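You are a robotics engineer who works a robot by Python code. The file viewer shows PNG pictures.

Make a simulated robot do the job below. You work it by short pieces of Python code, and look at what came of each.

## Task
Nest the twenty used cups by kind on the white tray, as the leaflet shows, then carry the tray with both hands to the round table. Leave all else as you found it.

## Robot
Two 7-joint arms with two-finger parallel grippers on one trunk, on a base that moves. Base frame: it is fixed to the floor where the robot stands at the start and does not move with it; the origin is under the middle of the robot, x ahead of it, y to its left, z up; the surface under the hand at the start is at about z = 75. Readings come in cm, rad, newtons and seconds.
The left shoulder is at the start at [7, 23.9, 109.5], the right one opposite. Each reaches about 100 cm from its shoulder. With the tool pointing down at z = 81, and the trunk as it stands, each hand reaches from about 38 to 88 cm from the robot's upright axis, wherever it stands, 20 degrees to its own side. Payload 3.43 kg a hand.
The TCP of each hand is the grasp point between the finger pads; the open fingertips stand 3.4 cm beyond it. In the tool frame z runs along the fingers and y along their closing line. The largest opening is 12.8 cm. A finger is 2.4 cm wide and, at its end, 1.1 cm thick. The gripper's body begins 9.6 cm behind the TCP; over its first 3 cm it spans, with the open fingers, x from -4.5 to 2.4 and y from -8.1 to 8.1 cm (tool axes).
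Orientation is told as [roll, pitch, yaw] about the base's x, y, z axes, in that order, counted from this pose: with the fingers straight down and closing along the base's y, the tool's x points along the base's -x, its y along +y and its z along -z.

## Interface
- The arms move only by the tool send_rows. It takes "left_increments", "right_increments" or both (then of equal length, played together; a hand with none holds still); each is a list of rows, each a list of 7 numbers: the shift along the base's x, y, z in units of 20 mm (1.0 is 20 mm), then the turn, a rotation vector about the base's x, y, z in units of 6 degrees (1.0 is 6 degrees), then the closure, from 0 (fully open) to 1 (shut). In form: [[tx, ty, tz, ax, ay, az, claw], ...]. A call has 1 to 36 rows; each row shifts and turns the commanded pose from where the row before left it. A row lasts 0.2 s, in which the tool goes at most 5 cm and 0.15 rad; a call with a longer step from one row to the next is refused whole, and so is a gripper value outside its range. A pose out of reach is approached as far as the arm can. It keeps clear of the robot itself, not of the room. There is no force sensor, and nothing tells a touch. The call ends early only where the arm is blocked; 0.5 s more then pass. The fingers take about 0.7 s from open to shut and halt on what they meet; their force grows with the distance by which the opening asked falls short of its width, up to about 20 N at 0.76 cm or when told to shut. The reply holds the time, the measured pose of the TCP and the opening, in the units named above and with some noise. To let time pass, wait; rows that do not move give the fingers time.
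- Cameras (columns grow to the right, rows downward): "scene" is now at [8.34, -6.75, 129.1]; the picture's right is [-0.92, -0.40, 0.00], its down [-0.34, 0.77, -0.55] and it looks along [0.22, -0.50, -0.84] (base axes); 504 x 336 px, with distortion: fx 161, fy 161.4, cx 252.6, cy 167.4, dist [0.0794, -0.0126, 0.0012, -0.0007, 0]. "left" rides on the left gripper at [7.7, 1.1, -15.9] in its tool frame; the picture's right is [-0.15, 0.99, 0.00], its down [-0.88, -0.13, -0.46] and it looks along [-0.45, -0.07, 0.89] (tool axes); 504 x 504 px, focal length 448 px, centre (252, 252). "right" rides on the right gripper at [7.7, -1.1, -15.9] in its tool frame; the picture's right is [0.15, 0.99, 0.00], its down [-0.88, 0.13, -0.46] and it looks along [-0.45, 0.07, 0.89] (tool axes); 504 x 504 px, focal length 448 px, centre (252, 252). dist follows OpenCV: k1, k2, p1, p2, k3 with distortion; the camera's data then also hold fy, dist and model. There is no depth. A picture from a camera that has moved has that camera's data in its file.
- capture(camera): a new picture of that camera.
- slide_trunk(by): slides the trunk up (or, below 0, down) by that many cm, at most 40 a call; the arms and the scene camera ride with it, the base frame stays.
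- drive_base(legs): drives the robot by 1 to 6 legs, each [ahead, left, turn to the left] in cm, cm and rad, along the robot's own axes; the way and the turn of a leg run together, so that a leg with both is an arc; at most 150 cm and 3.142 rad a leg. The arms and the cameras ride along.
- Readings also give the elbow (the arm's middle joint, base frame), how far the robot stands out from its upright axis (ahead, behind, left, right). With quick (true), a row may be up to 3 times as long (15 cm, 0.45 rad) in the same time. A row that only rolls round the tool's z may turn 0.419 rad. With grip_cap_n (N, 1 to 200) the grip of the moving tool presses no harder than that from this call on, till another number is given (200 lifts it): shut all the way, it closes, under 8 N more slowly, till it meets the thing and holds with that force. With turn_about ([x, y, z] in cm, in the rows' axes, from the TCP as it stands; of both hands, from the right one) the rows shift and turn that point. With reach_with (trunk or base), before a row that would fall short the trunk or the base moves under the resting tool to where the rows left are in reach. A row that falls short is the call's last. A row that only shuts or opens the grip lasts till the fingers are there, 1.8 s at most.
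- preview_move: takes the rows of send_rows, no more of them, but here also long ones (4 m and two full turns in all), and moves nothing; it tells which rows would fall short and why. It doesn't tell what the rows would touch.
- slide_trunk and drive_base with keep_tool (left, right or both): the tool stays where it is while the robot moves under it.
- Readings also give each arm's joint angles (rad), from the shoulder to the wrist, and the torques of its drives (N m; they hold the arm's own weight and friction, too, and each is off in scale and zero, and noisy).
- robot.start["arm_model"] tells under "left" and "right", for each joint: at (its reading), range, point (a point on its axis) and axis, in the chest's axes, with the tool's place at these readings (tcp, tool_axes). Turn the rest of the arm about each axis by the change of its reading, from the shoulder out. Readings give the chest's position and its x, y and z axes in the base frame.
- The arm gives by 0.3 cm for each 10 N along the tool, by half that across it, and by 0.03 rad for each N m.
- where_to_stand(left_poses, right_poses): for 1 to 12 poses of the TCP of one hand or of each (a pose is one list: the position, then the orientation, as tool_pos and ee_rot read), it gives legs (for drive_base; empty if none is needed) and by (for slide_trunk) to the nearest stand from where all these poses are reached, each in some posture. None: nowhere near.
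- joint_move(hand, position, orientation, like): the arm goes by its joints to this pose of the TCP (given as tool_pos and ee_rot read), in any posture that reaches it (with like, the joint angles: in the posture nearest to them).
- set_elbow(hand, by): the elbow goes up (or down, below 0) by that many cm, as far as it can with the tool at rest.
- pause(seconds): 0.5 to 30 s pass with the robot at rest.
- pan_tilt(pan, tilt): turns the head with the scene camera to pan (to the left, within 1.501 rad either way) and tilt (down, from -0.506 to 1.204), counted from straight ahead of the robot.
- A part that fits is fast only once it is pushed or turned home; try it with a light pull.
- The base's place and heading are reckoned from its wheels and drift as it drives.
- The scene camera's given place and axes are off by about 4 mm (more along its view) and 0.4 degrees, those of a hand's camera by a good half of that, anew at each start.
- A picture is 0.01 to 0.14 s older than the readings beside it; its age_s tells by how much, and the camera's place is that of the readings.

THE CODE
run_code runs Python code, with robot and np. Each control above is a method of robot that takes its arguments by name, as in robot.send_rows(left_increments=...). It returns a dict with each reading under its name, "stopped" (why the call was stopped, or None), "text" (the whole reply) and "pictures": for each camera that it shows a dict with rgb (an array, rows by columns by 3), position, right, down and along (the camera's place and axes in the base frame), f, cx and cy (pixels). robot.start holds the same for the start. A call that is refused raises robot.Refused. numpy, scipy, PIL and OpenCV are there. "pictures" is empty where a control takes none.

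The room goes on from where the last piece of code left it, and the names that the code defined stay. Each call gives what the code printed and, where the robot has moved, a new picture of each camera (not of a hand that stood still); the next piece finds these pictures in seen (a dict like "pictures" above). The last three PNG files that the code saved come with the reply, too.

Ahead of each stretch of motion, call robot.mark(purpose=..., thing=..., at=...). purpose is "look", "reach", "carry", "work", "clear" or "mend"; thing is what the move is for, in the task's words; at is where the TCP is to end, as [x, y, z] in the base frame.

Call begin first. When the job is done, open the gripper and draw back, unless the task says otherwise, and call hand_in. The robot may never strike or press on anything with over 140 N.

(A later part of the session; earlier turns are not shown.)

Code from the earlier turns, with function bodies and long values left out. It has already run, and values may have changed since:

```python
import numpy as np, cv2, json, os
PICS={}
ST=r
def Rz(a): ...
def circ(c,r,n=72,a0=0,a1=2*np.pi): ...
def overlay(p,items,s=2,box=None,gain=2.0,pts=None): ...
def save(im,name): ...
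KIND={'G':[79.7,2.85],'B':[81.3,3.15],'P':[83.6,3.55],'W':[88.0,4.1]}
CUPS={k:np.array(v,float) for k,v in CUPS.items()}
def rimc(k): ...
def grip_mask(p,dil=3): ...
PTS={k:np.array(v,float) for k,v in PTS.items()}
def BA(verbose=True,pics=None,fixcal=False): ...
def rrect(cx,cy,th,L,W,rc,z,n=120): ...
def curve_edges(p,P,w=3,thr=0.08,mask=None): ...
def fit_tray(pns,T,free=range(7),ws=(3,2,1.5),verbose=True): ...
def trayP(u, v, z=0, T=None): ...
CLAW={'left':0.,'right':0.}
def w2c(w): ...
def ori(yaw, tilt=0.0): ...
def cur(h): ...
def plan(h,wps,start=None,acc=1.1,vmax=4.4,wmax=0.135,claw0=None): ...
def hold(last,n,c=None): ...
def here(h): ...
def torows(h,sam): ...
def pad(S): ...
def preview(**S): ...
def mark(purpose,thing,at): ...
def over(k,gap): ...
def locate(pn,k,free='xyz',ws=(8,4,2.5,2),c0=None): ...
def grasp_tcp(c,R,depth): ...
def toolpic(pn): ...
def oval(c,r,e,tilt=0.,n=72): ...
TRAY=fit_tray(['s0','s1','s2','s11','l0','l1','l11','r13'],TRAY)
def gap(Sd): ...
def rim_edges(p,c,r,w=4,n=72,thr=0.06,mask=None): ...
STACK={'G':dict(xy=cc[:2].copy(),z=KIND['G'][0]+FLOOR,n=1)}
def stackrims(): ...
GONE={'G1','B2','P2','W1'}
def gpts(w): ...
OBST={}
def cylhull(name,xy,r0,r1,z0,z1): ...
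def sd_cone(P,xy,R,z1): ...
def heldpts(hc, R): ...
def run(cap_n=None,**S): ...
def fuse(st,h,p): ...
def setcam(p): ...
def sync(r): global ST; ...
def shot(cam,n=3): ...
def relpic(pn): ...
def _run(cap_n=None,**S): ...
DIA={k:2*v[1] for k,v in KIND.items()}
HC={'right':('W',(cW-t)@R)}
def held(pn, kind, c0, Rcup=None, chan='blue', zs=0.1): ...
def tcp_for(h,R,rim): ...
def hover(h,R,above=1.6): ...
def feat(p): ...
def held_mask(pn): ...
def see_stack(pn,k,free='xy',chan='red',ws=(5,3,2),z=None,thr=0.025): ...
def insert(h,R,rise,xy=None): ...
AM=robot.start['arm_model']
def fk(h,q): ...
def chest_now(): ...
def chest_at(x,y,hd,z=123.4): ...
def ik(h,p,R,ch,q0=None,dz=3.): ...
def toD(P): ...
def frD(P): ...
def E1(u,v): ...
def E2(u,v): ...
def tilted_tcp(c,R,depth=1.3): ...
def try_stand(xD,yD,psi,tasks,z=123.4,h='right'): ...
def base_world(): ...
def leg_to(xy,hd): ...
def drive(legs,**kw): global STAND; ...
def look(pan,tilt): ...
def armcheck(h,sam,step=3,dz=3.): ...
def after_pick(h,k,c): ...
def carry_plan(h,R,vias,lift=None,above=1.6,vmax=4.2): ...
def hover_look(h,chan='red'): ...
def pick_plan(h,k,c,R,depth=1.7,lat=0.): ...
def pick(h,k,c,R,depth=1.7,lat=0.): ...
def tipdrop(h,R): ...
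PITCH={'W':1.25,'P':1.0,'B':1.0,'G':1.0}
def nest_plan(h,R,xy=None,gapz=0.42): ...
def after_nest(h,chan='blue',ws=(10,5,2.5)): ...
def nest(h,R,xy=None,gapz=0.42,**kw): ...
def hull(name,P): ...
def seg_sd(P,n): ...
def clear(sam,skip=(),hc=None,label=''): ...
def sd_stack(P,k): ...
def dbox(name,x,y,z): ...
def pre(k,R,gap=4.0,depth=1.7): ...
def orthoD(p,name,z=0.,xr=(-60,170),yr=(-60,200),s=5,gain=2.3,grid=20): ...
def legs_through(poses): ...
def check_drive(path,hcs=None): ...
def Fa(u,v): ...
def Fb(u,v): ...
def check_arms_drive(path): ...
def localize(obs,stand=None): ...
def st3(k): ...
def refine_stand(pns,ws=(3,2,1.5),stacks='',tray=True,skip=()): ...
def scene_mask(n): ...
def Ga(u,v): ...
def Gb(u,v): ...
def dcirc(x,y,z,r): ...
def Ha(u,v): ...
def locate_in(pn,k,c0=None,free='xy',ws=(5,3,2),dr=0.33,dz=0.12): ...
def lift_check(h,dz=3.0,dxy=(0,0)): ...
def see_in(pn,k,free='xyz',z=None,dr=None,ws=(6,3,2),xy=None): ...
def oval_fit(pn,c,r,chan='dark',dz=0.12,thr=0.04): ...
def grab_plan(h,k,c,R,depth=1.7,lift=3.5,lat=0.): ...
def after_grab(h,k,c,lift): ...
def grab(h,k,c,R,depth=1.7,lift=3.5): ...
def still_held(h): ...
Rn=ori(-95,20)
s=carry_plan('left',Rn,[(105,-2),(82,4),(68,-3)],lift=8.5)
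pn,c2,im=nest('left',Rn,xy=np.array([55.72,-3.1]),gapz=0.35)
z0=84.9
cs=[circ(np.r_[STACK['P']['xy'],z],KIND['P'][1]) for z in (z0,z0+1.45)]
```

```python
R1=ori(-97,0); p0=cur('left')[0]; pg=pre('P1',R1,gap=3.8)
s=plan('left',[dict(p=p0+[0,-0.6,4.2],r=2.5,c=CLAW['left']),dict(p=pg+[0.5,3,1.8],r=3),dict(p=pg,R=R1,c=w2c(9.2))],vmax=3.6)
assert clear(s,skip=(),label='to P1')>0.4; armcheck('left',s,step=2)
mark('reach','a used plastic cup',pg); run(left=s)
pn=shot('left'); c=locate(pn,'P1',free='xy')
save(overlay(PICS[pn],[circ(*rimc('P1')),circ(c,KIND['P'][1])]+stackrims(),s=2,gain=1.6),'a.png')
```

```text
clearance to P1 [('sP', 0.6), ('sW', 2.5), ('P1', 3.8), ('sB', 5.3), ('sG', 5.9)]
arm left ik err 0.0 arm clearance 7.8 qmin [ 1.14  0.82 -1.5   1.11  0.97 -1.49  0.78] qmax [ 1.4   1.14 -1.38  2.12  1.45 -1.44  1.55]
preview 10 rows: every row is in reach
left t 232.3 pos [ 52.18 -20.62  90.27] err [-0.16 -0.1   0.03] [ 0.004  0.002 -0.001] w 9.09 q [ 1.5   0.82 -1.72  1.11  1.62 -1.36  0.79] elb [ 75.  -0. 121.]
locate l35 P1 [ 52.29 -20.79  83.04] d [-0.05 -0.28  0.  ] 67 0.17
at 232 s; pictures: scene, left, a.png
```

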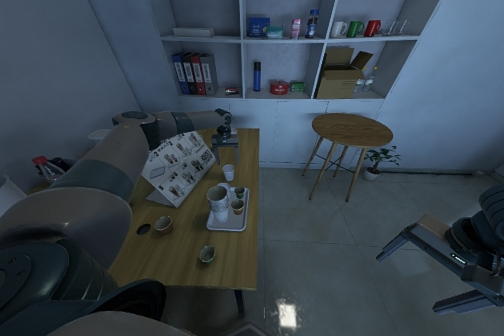

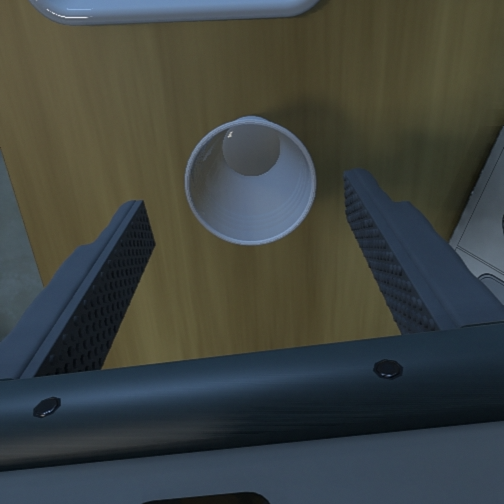

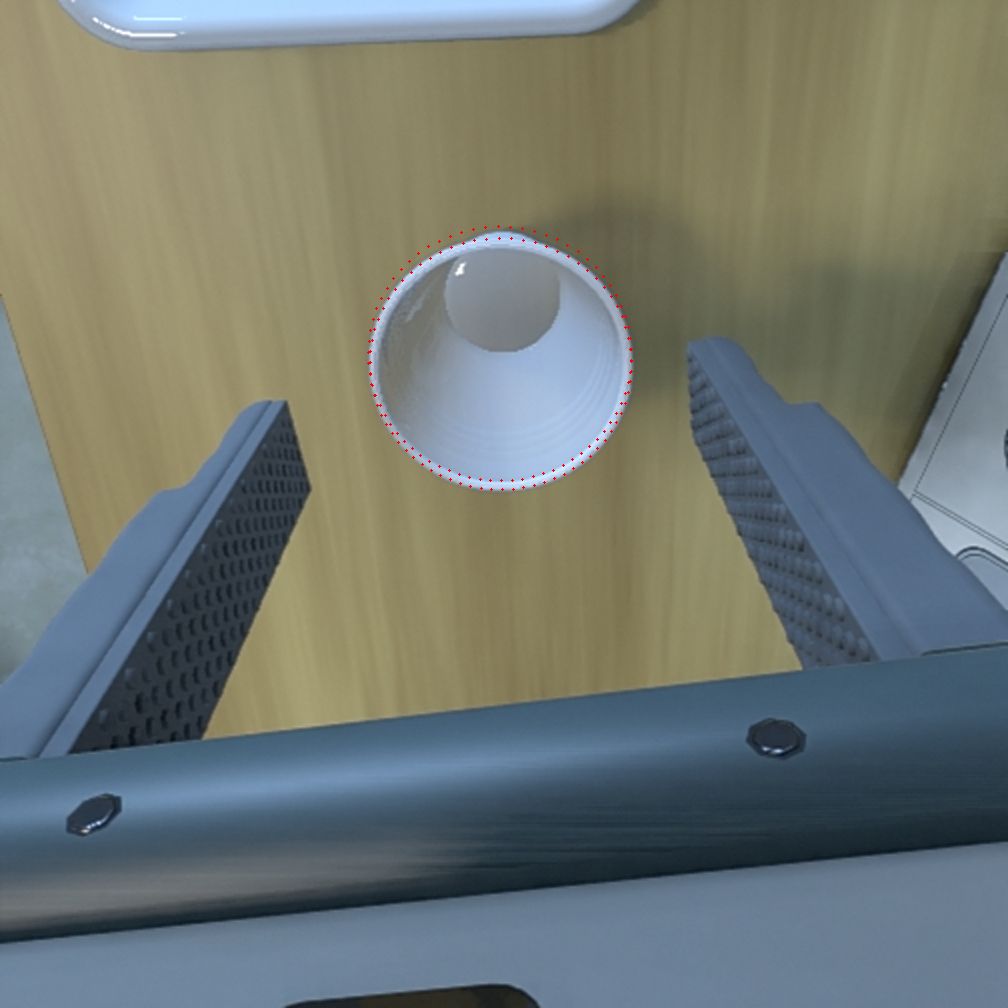

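```python
CUPS['P1']=c[:2].copy()
pn=grab('left','P1',c,R1,depth=1.7)
Rn=ori(-97,0)
s=carry_plan('left',Rn,[],vmax=3.6)
assert clear(s,skip=(),hc=HC['left'],label='carry')>0.9; armcheck('left',s,step=2)
mark('carry','a plastic cup to its stack',s[-1][0]); run(left=s); still_held('left')
pn,c2=hover_look('left')
```

```text
clearance pick [('P1', 0.7), ('desk', 6.1), ('sG', 10.4), ('leaflet', 12.4), ('sP', 12.9)]
preview 13 rows: every row is in reach
left t 236.9 pos [ 52.5  -20.77  88.16] err [ 0.21  0.02 -0.07] [-0.002  0.002 -0.001] w 6.49 q [ 1.47  0.82 -1.73  1.09  1.61 -1.32  0.78] elb [ 74.  -0. 120.]
held l36 P [ 0.04 -0.04  1.67  3.44] 51 0.12
from pre-grasp [-0.05 -0.2   1.63]
width 6.49 asked 5.56
clearance carry [('sP', 1.4), ('sW', 2.0), ('desk', 4.0), ('sB', 7.8), ('sG', 8.7)]
arm left ik err 0.0 arm clearance 12.2 qmin [ 1.3   0.8  -1.72  1.07  1.4  -1.48  0.76] qmax [ 1.64  1.1  -1.37  1.89  1.61 -1.48  1.29]
preview 11 rows: every row is in reach
left t 239.4 pos [55.63 -3.07 97.51] err [-0.1   0.04  0.06] [-0.004  0.001 -0.   ] w 6.49 q [ 1.66  1.11 -1.74  1.91  1.57 -1.47  1.29] elb [ 87.   2. 125.]
stack l37 P [55.66 -3.04 86.35] d [-0.04  0.02  0.  ] 19 0.4
at 239 s; pictures: scene, left, a.png
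```

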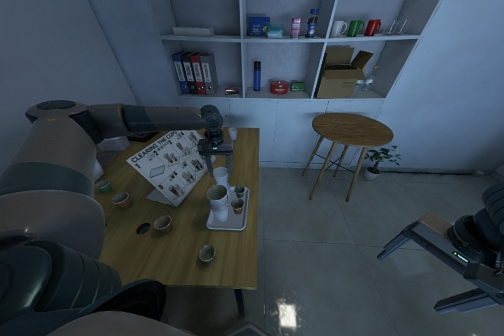

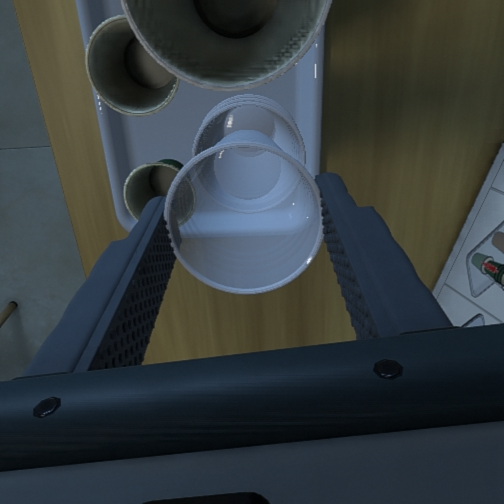

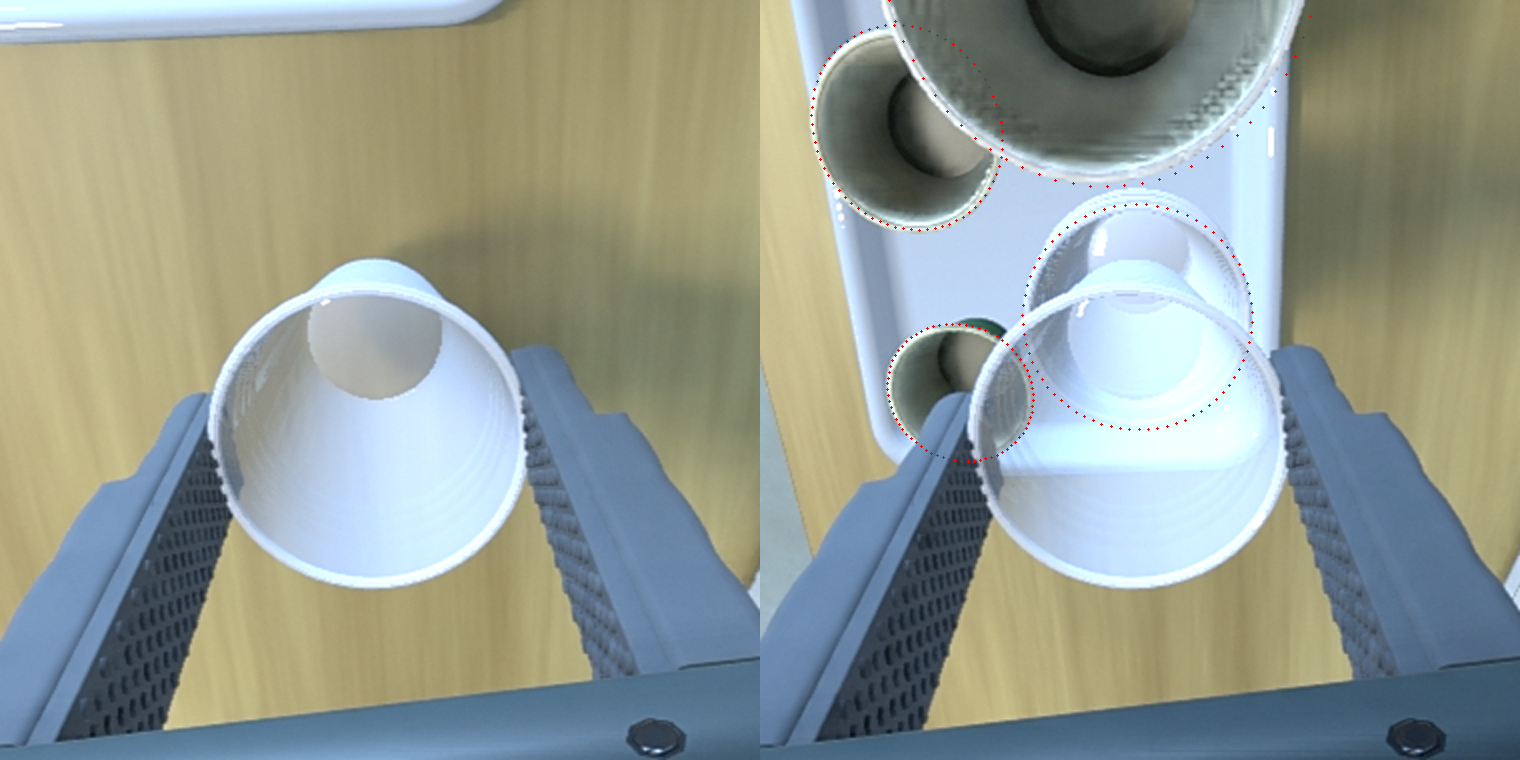

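```python
pn,c2,im=nest('left',Rn,xy=np.array([55.68,-3.05]),gapz=0.35)
z0=86.35
cs=[circ(np.r_[STACK['P']['xy'],z],KIND['P'][1]) for z in (z0,z0+1.45)]
save(np.hstack([overlay(PICS[pn],[],s=4,box=(155,120,340,305),gain=1.5),overlay(PICS[pn],cs,s=4,box=(155,120,340,305),gain=1.5)]),'a.png')
```

```text
clearance nest [('sW', 1.6), ('sG', 3.5), ('sB', 3.9), ('desk', 5.4), ('leaflet', 19.6)]
preview 9 rows: every row is in reach
left t 241.5 pos [55.77 -3.07 89.97] err [ 0.06  0.03 -0.13] [ 0.001 -0.001 -0.001] w 8.23 q [ 1.52  1.09 -1.78  1.87  1.47 -1.34  1.29] elb [ 86.   2. 122.]
stack l38 P [55.78 -3.08 87.6 ] d [ 0.08 -0.02 -0.2 ] 37 0.33
rise 1.25
at 242 s; pictures: scene, left, a.png
```

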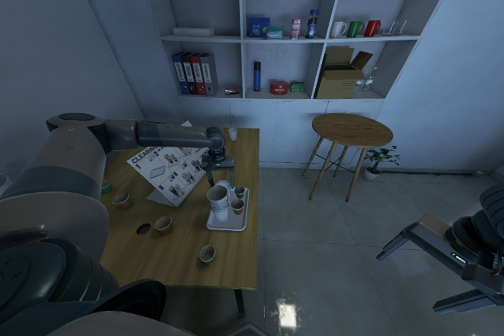

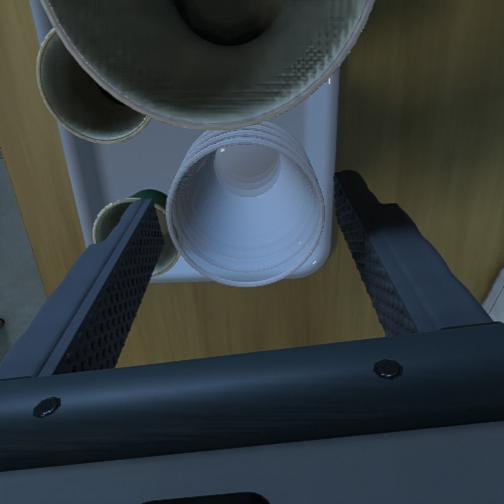

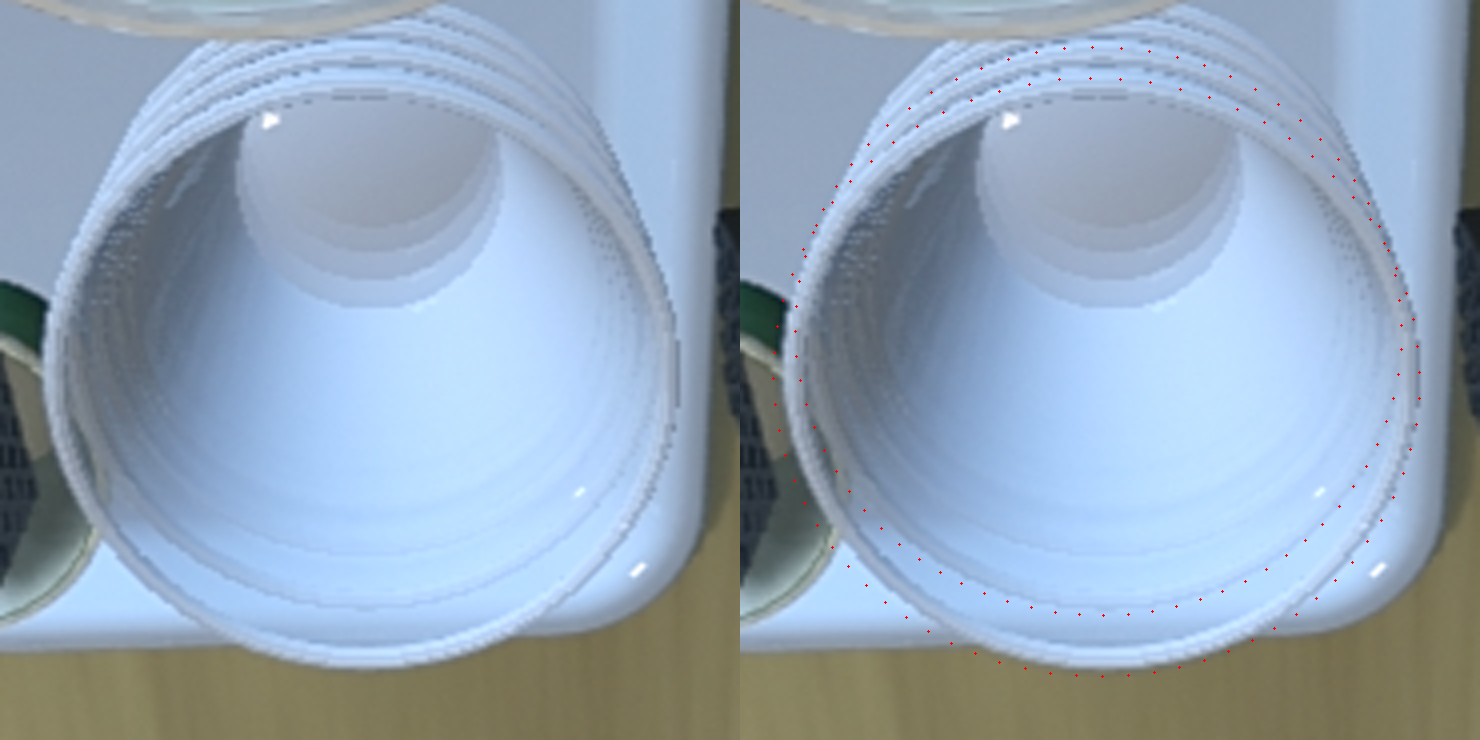

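```python
STACK['P']['z']=87.65; STACK['P']['xy']=np.array([55.74,-3.06]); STACK['W']['xy']=np.array([57.45,6.03])
b,h0=base_world(); p0=cur('left')[0]
park=np.r_[b+Rz(h0)[:2,:2]@np.array([42,23]),102.5]; Rk=ori(np.degrees(h0)+10)
s=plan('left',[dict(p=p0+[0,-0.2,11.5],r=5,R=Rn,c=CLAW['left']),dict(p=park,R=Rk,c=w2c(8.6))],vmax=4.0)
assert clear(s,label='park')>0.4; armcheck('left',s,step=2)
mark('clear','the plastic stack',park); run(left=s)
legs,path=legs_through([(21,69,-92),(5,30,-45),(4,-14,28)]); print(np.round(legs,2)); check_drive(path); check_arms_drive(path)
print(ST['stands out'], cur('right')[0], ST['right_elbow'])
```

```text
clearance park [('sP', 0.6), ('sW', 4.5), ('sB', 6.3), ('sG', 7.1), ('desk', 11.9)]
arm left ik err 0.0 arm clearance 9.9 qmin [ 1.28  0.91 -1.84  1.87  1.4  -1.49  1.27] qmax [ 1.82  1.11 -1.44  2.38  1.66 -1.47  1.63]
preview 12 rows: every row is in reach
left t 244.8 pos [ 49.5   16.56 102.56] err [-0.08 -0.1   0.06] [-0.004 -0.006  0.002] w 8.54 q [ 1.72  0.92 -1.66  2.38  1.65 -1.53  1.64] elb [ 78.   0. 128.]
[[  9.76 -17.6    0.37]
 [ 31.29 -30.01   0.82]
 [  5.91 -46.76   1.27]]
{'leg': 3.2, 'legR': 39.1, 'armchair': 6.8, 'chair': 12.4, 'rack': 29.9, 'round': 15.0}
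clearance left [('sW', 5.8), ('sP', 11.8), ('sB', 17.9), ('sG', 19.5), ('G2', 21.2)]
  elbow z 128 to vases 78 to bin 66 min y 21 to rack 64
clearance right [('sP', 19.2), ('sG', 22.0), ('desk', 23.4), ('sW', 24.8), ('leaflet', 26.6)]
  elbow z 124 to vases 150 to bin 115 min y -54 to rack 36
arm left [('displaylegs', 11.0), ('leaflet', 18.9), ('bin', 36.9)]
arm right [('leaflet', 16.8), ('desk', 39.9), ('armchair', 53.3)]
[47.4, 29.9, 63.1, 63.6] [ 12.64912033  44.51741755 102.0451318 ] [-7.52, 72.1, 123.77]
at 245 s; pictures: scene, left
```

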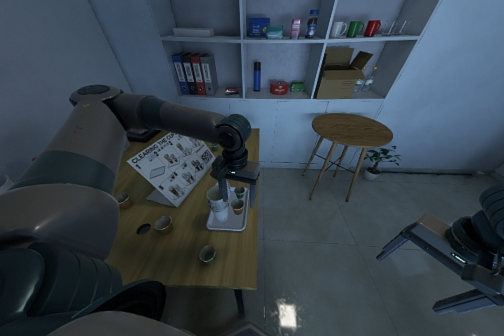

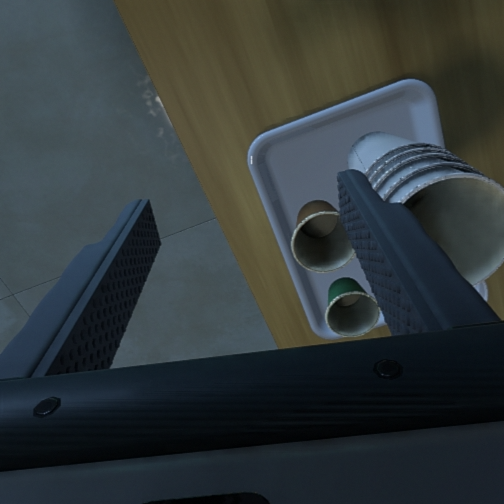

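```python
sS=shot('scene',4)
mark('reach','the plastic cups on the right of the desk',np.r_[CUPS['P5'],90])
r=drive(legs)
print(PTS)
look(-0.6,0.75)
sn=shot('scene',4)
items=[circ(*rimc(k)) for k in CUPS if k not in GONE]+stackrims()+[rrect(*TRAY)]+[np.array([v]) for v in PTS.values()]
save(overlay(PICS[sn],items,s=3,gain=2.0),'a.png'); print(sn)
```

```text
t 252.0 stopped None base D [  3.6 -14. ] psi 29.3 odo [-2.4, -12.14, 0.225] stands out [47.4, 29.9, 63.3, 63.5]
{'BL': array([79.59075554, -3.97361205, 75.14790074]), 'BR': array([ 59.77902343, -41.1269979 ,  75.4327149 ]), 'TR': array([ 73.43436287, -48.22125959, 101.30938014]), 'TL': array([ 92.11824222, -10.98681483, 101.62813435]), 'hole1': array([91.6264372 ,  4.64759848, 75.19910286]), 'hole2': array([110.19551711,   0.42912662,  75.19817682]), 'corner': array([46.1316362 , 34.46116376, 75.19814924])}
s29
at 254 s; pictures: scene, right, left, a.png
```

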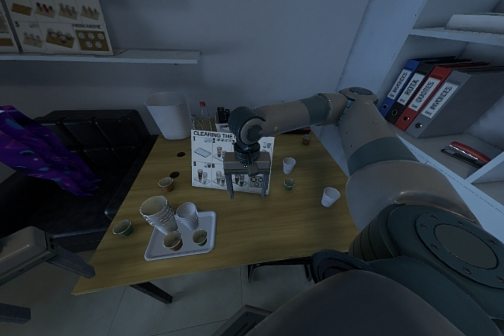

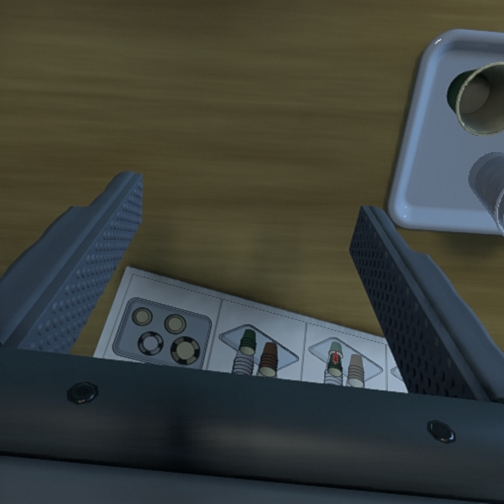

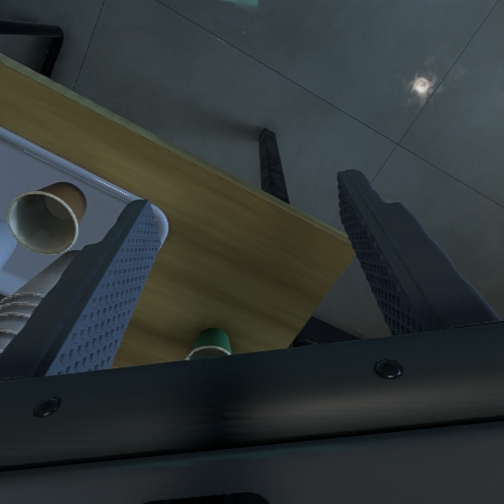

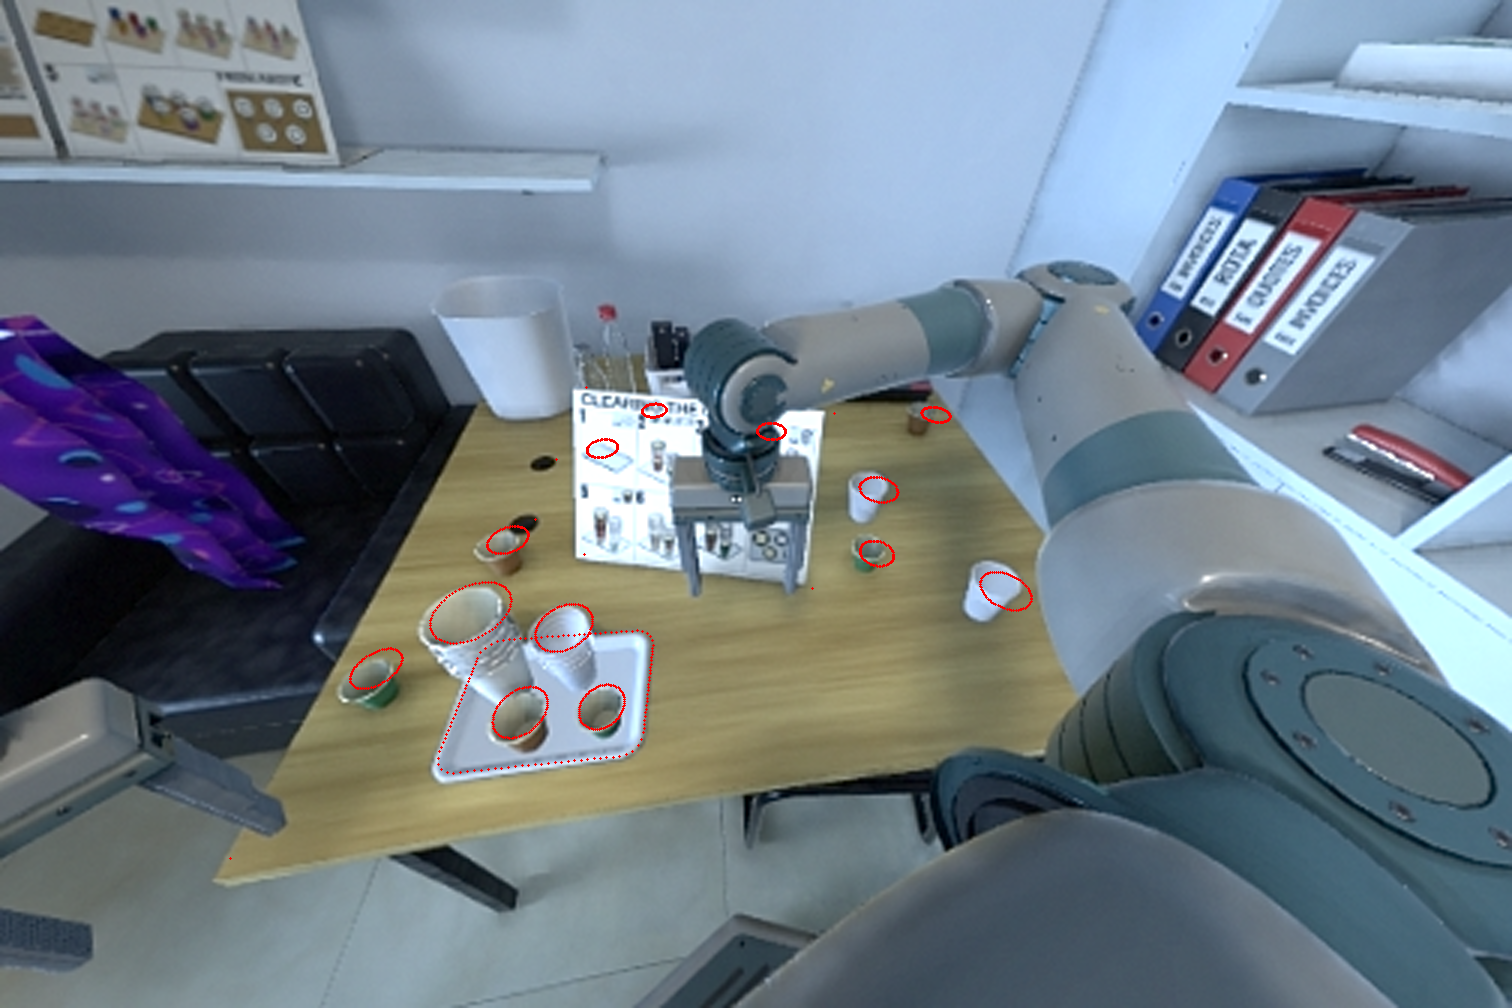

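```python
obs=[(sn,PTS['corner'],(214/3,883/3)),(sn,PTS['BL'],(575/3,557/3)),(sn,PTS['BR'],(806/3,584/3)),(sn,PTS['TL'],(573/3,391/3)),(sn,PTS['TR'],(825/3,410/3)),(sn,PTS['hole2'],(543/3,463/3)),(sn,rimc('P5')[0],(995/3,581/3)),(sn,rimc('B3')[0],(920/3,409/3))]
localize(obs)
rn=shot('right'); ln=shot('left')
refine_stand([sn,rn,ln],stacks='BG',skip=('B5','G4','B4'))
legs,path=legs_through([(10.5,-29,45)]); print(np.round(legs,2)); check_drive(path); check_arms_drive(path)
try_stand(10.5,-29,45,[(k,rimc(k)[0]) for k in ('P4','P5','B3','B4','G3')]+[('sP',st3('P')),('sB',st3('B'))])
save(overlay(PICS[sn],items,s=3,gain=2.0),'a.png')
```

```text
stand [ 2.629 -0.842  0.029] base D [  3.4 -12.6] psi 27.0 res [ 0.9 -0.1  0.1  0.7 -0.4  0.4 -0.2 -0.3 -0.7  0.4 -0.2  0.2 -0.1  0.   0.2  0.5]
stand [ 2.519 -0.705  0.027] base D [  3.23 -12.5 ] psi 26.96 [('s29', 69), ('s29', 51), ('s29', 71), ('s29', 22), ('s29', 100), ('r43', 47), ('l39', 25), ('l39', 52), ('l39', 26)] 0.3
[[ -3.83 -17.69   0.31]]
{'leg': 34.5, 'legR': 23.2, 'armchair': 63.8, 'chair': 4.6, 'rack': 87.8, 'round': 8.7}
clearance left [('sW', 17.1), ('sB', 21.7), ('sP', 23.9), ('desk', 24.1), ('sG', 26.2)]
  elbow z 128 to vases 122 to bin 136 min y 36 to rack 63
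clearance right [('sP', 18.1), ('leaflet', 19.8), ('sG', 21.5), ('desk', 23.4), ('sW', 23.6)]
  elbow z 123 to vases 156 to bin 101 min y -47 to rack 174
arm left [('desk', 40.1), ('displaylegs', 44.2), ('armchair', 58.3)]
arm right [('leaflet', 5.9), ('desk', 40.1), ('case', 41.0)]
stand 10.5 -29 45 shoulder D [ 32.3 -40.8 123.4]
   P4 az -14 dist 51.1 tilt 0
   P5 az -40 dist 30.5 tilt 0
   B3 az -29 dist 81.5 tilt 25
   B4 az 0 dist 76.7 tilt 10
   G3 az -10 dist 38.6 tilt 0
   sP az 53 dist 54.9 tilt 0
   sB az 62 dist 57.4 tilt 0
at 254 s; pictures: a.png
```

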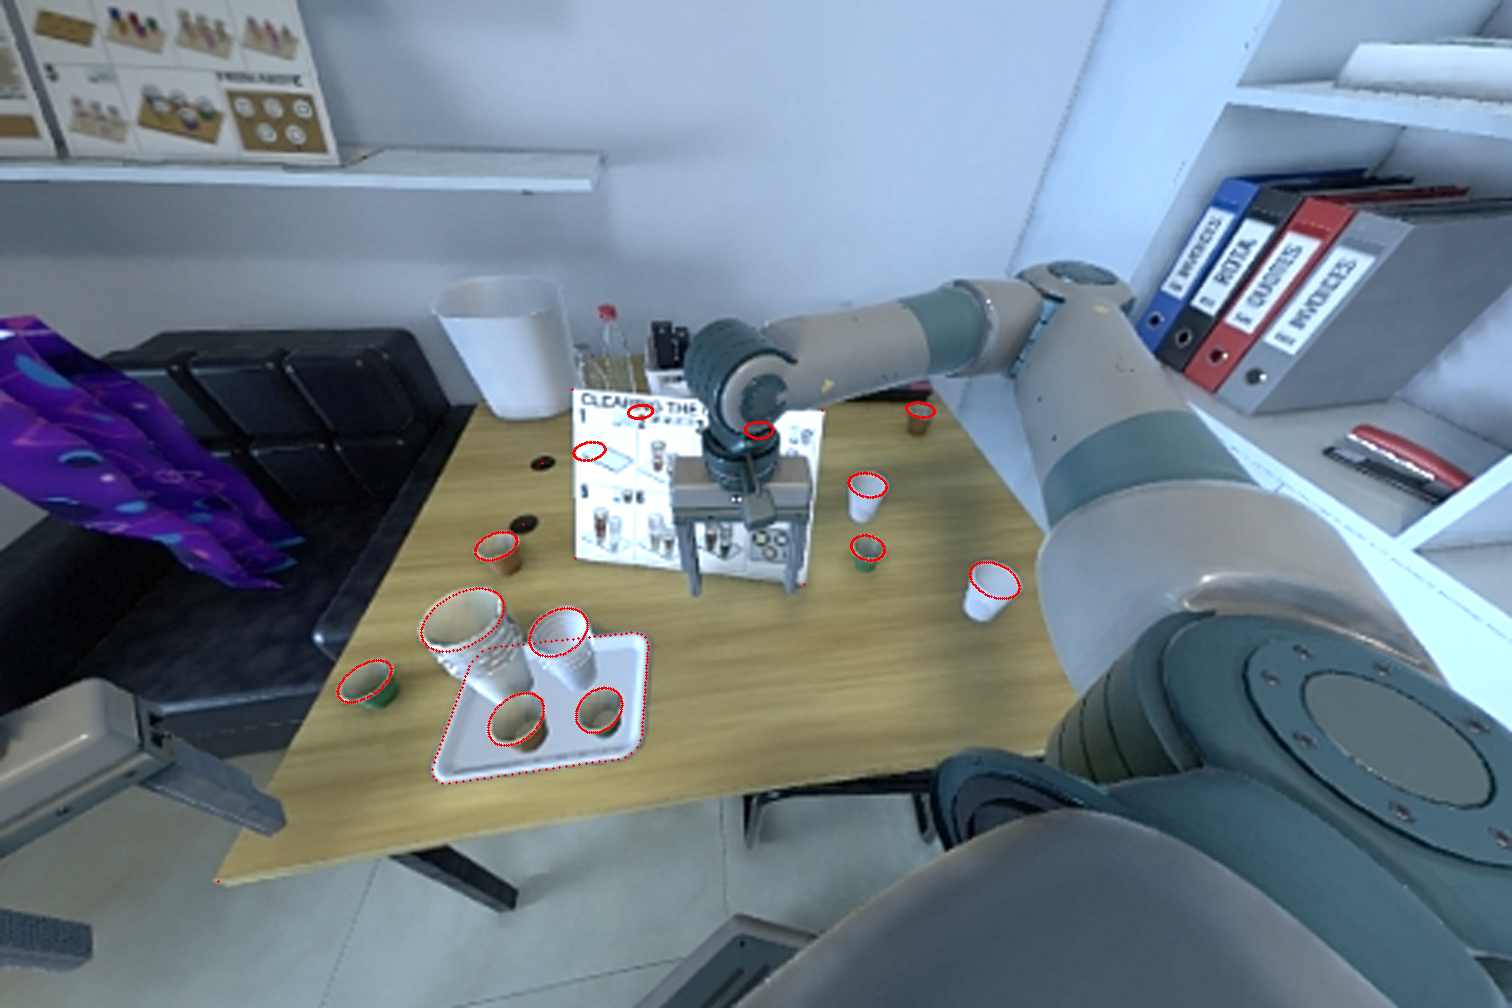

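```python
s29=sn
mark('reach','the plastic cups on the right of the desk',np.r_[CUPS['P5'],90])
r=drive(legs)
sn=shot('scene',4); rn=shot('right')
refine_stand([sn,rn],ws=(5,3,2,1.5),stacks='BG',skip=('B5','G4','B4'))
items=[circ(*rimc(k)) for k in CUPS if k not in GONE]+stackrims()+[rrect(*TRAY)]+[np.array([v]) for v in PTS.values()]
save(overlay(PICS[sn],items,s=3,gain=2.0),'a.png'); save(overlay(PICS[rn],items,s=2,gain=1.6),'b.png'); print(sn,rn)
print(cur('right'), ST['right_joint angles'])
```

```text
t 255.3 stopped None base D [ 10.9 -29.9] psi 45.1 odo [0.76, -30.91, 0.542] stands out [47.4, 29.9, 63.5, 63.3]
stand [ 2.722 -0.53   0.019] base D [ 10.77 -29.79] psi 44.65 [('s30', 57), ('s30', 52), ('s30', 69), ('s30', 24), ('s30', 96), ('r44', 46)] 0.31
s30 r44
(array([ 51.56916584, -28.2215369 , 102.06362772]), array([[-0.99999747,  0.00161047,  0.00157226],
       [ 0.00161331,  0.99999707,  0.0018043 ],
       [-0.00156935,  0.00180683, -0.99999714]])) [1.553, 0.932, -1.475, 2.421, -1.522, 1.628, -1.086]
at 255 s; pictures: scene, right, left, a.png, b.png
```

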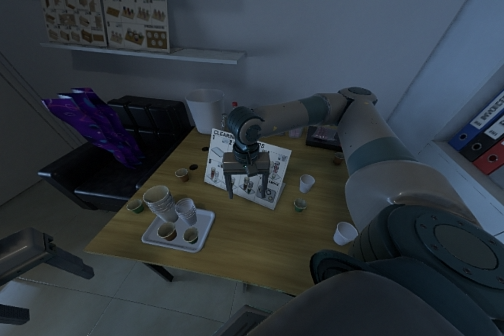

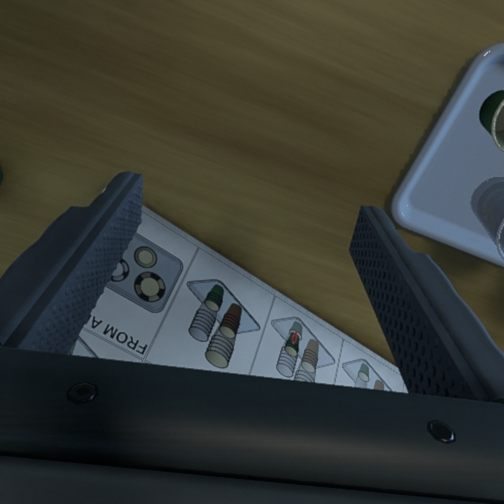

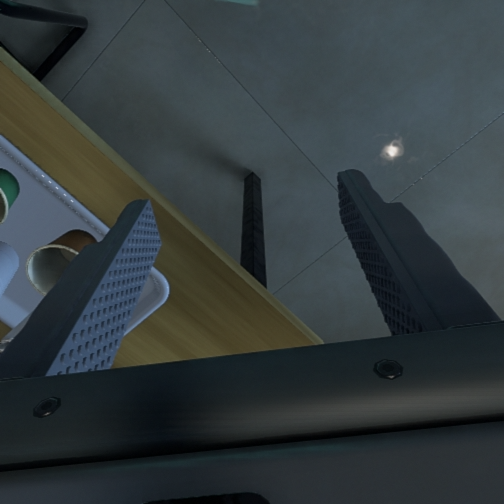

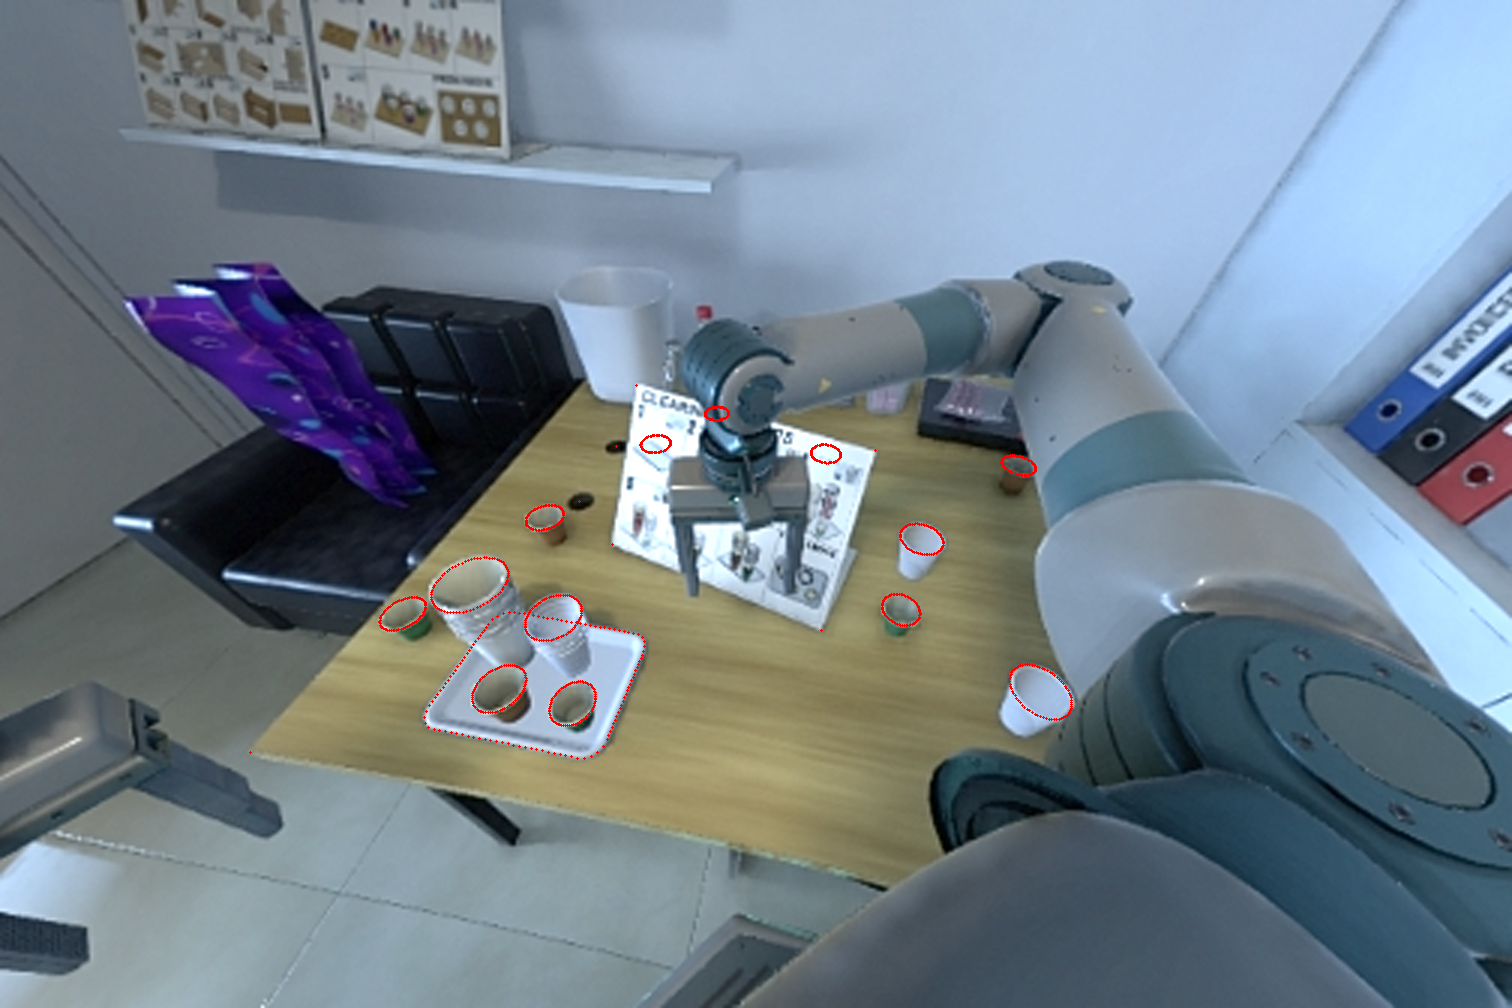

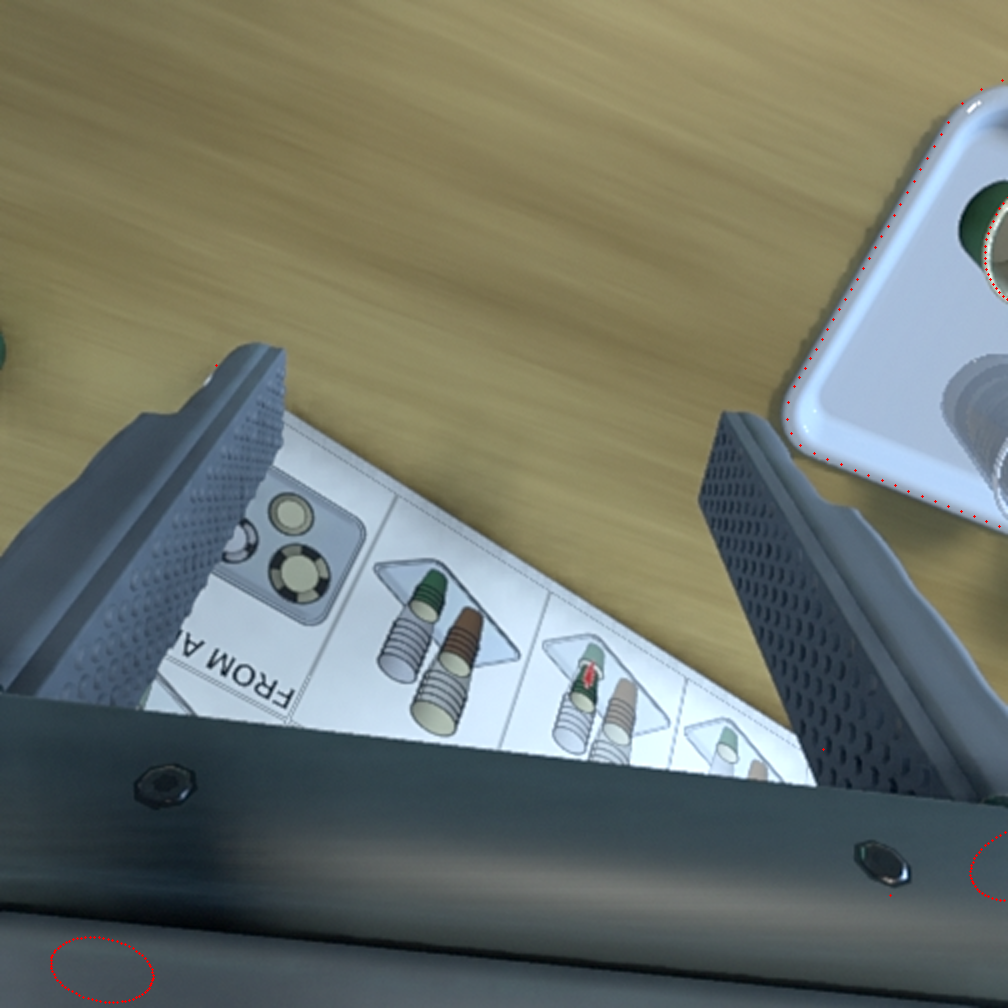

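```python
def scan(h,k,yaws,tilts,c=None,depth=1.7,open_=None):
    c=rimc(k)[0] if c is None else c; cp,cR=chest_now(); sh=cp+cR@np.array(AM[h]['point'][1])
    for tl in tilts:
        for yaw in yaws:
            R=ori(yaw,tl); t=tilted_tcp(c,R,depth)
            q,e,pts=ik(h,t,R,chest_now(),np.array(ST[h+'_joint angles']),3.)
            P=np.vstack([np.linspace(pts[3],pts[5],8),np.linspace(pts[1],pts[3],8)])
            cl=min((seg_sd(P,n)-np.r_[np.linspace(7,5.5,8),[7.5]*8]).min() for n in OBST)
            print(k,yaw,tl,'wr',round(np.linalg.norm(t-R[:,2]*23.6-sh),1),'e',round(e,2),'arm',round(cl,1),'q7',round(q[6],2),'q6',round(q[5],2),end=' ')
            clear([(t+[0,0,z],R,w2c(DIA[k[0]]+2)) for z in (0,4,8)],skip=(k,'desk'))
scan('right','P4',(30,15,0,-15,-30,-45,-60,-90,-120),(0,))
scan('right','P5',(10,-10,-30),(0,))
```

```text
P4 30 0 wr 53.4 e 0.0 arm 7.3 q7 -2.83 q6 1.36 clearance  [('leaflet', 2.1), ('G3', 5.2), ('P5', 20.1), ('B4', 25.3), ('B3', 25.4)]
P4 15 0 wr 53.4 e 0.01 arm 7.3 q7 -2.58 q6 1.39 clearance  [('leaflet', 1.3), ('G3', 6.3), ('P5', 20.5), ('B4', 25.0), ('B3', 25.6)]
P4 0 0 wr 53.4 e 0.01 arm 7.3 q7 -2.31 q6 1.33 clearance  [('leaflet', 2.5), ('G3', 7.7), ('P5', 20.1), ('B4', 23.5), ('B3', 26.1)]
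P4 -15 0 wr 53.4 e 0.01 arm 7.3 q7 -2.05 q6 1.37 clearance  [('leaflet', 2.8), ('G3', 8.9), ('P5', 20.2), ('B4', 22.3), ('B3', 27.0)]
P4 -30 0 wr 53.4 e 0.0 arm 7.3 q7 -1.8 q6 1.41 clearance  [('leaflet', 2.1), ('G3', 9.6), ('P5', 18.9), ('B4', 21.3), ('B3', 28.4)]
P4 -45 0 wr 53.4 e 0.01 arm 7.3 q7 -1.52 q6 1.35 clearance  [('leaflet', 3.3), ('G3', 8.4), ('P5', 18.0), ('B4', 20.7), ('B3', 30.0)]
P4 -60 0 wr 53.4 e 0.01 arm 7.3 q7 -1.27 q6 1.39 clearance  [('leaflet', 1.6), ('G3', 7.0), ('P5', 17.6), ('B4', 20.6), ('B3', 29.7)]
P4 -90 0 wr 53.4 e 0.0 arm 7.3 q7 -0.74 q6 1.35 clearance  [('leaflet', 0.9), ('G3', 4.9), ('P5', 17.6), ('B4', 20.8), ('B3', 26.7)]
P4 -120 0 wr 53.4 e 0.01 arm 7.3 q7 -0.22 q6 1.39 clearance  [('leaflet', 0.2), ('G3', 4.7), ('P5', 18.8), ('B4', 22.6), ('B3', 25.5)]
P5 10 0 wr 34.0 e 0.0 arm 23.7 q7 -2.5 q6 1.48 clearance  [('G3', 13.6), ('leaflet', 20.0), ('P4', 22.2), ('B3', 43.2), ('B4', 50.3)]
P5 -10 0 wr 34.0 e 0.0 arm 23.7 q7 -2.17 q6 1.52 clearance  [('G3', 12.1), ('leaflet', 20.0), ('P4', 20.3), ('B3', 45.4), ('B4', 48.0)]
P5 -30 0 wr 34.0 e 0.0 arm 23.7 q7 -1.82 q6 1.52 clearance  [('G3', 11.4), ('P4', 18.8), ('leaflet', 20.9), ('B3', 45.9), ('B4', 46.7)]
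at 255 s; pictures: none, as the robot has not moved
```

```python
R5=ori(0,0); p0=cur('right')[0]; pg=pre('P5',R5,gap=3.8)
s=plan('right',[dict(p=pg+[0.5,5,3.5],r=5),dict(p=pg,R=R5,c=w2c(9.2))],vmax=4.2)
assert clear(s,label='to P5')>1; armcheck('right',s,step=2)
mark('reach','a used plastic cup',pg); run(right=s)
pn=shot('right'); c=locate(pn,'P5',free='xy')
save(overlay(PICS[pn],[circ(*rimc('P5')),circ(c,KIND['P'][1])],s=2,gain=1.6),'a.png')
```

```text
clearance to P5 [('P5', 3.8), ('desk', 11.6), ('leaflet', 14.0), ('G3', 14.4), ('sP', 19.6)]
arm right ik err 3.45 arm clearance 9.1 qmin [ 1.75  0.94 -2.56  2.42 -1.89  1.38 -2.29] qmax [ 2.39  2.25 -1.73  2.5  -1.51  1.61 -1.11]
preview 14 rows: right hand would fall short: row 4, 5, 6, 7, 8, 9, 10, 11, 12, 13 (row 4: joint 4 at its end (1 is at the shoulder); short by 2.5 cm and 0.0 rad; another posture of the arm reaches the last pose; with reach_with the robot looks for a place from which the rows are in reach)
Traceback (most recent call last):
  File "code104", line 4, in <module>
    mark('reach','a used plastic cup',pg); run(right=s)
                                           ~~~^^^^^^^^^
  File "code29", line 8, in run
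    if 'every row is in reach' not in r['text']: raise RuntimeError('not in reach; nothing moved')
                                                 ^^^^^^^^^^^^^^^^^^^^^^^^^^^^^^^^^^^^^^^^^^^^^^^^^
RuntimeError: not in reach; nothing moved
at 255 s; pictures: scene
```

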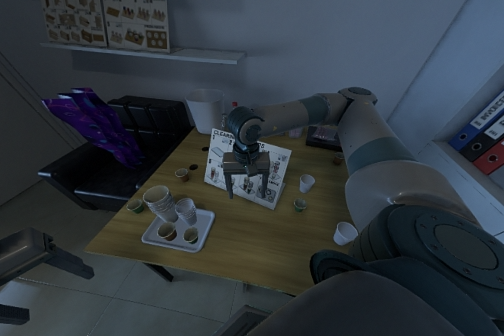

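```python
s=plan('right',[dict(p=[56.5,-48,97],r=12),dict(p=[51,-64,92.3],r=6),dict(p=pg,R=R5,c=w2c(9.2))],vmax=4.2)
assert clear(s,label='to P5')>1; armcheck('right',s,step=2)
mark('reach','a used plastic cup',pg); run(right=s)
pn=shot('right'); c=locate(pn,'P5',free='xy')
save(overlay(PICS[pn],[circ(*rimc('P5')),circ(c,KIND['P'][1])],s=2,gain=1.6),'a.png')
```

```text
clearance to P5 [('P5', 3.8), ('leaflet', 11.1), ('G3', 11.3), ('desk', 11.6), ('P4', 15.8)]
arm right ik err 0.0 arm clearance 9.1 qmin [ 1.7   0.94 -2.05  2.41 -1.89  1.47 -2.29] qmax [ 1.8   2.25 -1.74  2.49 -1.51  1.51 -1.12]
preview 15 rows: every row is in reach
right t 259.8 pos [ 45.81 -66.92  90.23] err [-0.09 -0.34 -0.01] [0.006 0.003 0.001] w 9.27 q [ 1.28  2.14 -1.84  2.5  -1.9   1.14 -2.17] elb [ 22. -90. 129.]
locate r45 P5 [ 45.69 -66.74  83.04] d [-0.22 -0.16  0.  ] 68 0.16
at 260 s; pictures: scene, right, left, a.png
```

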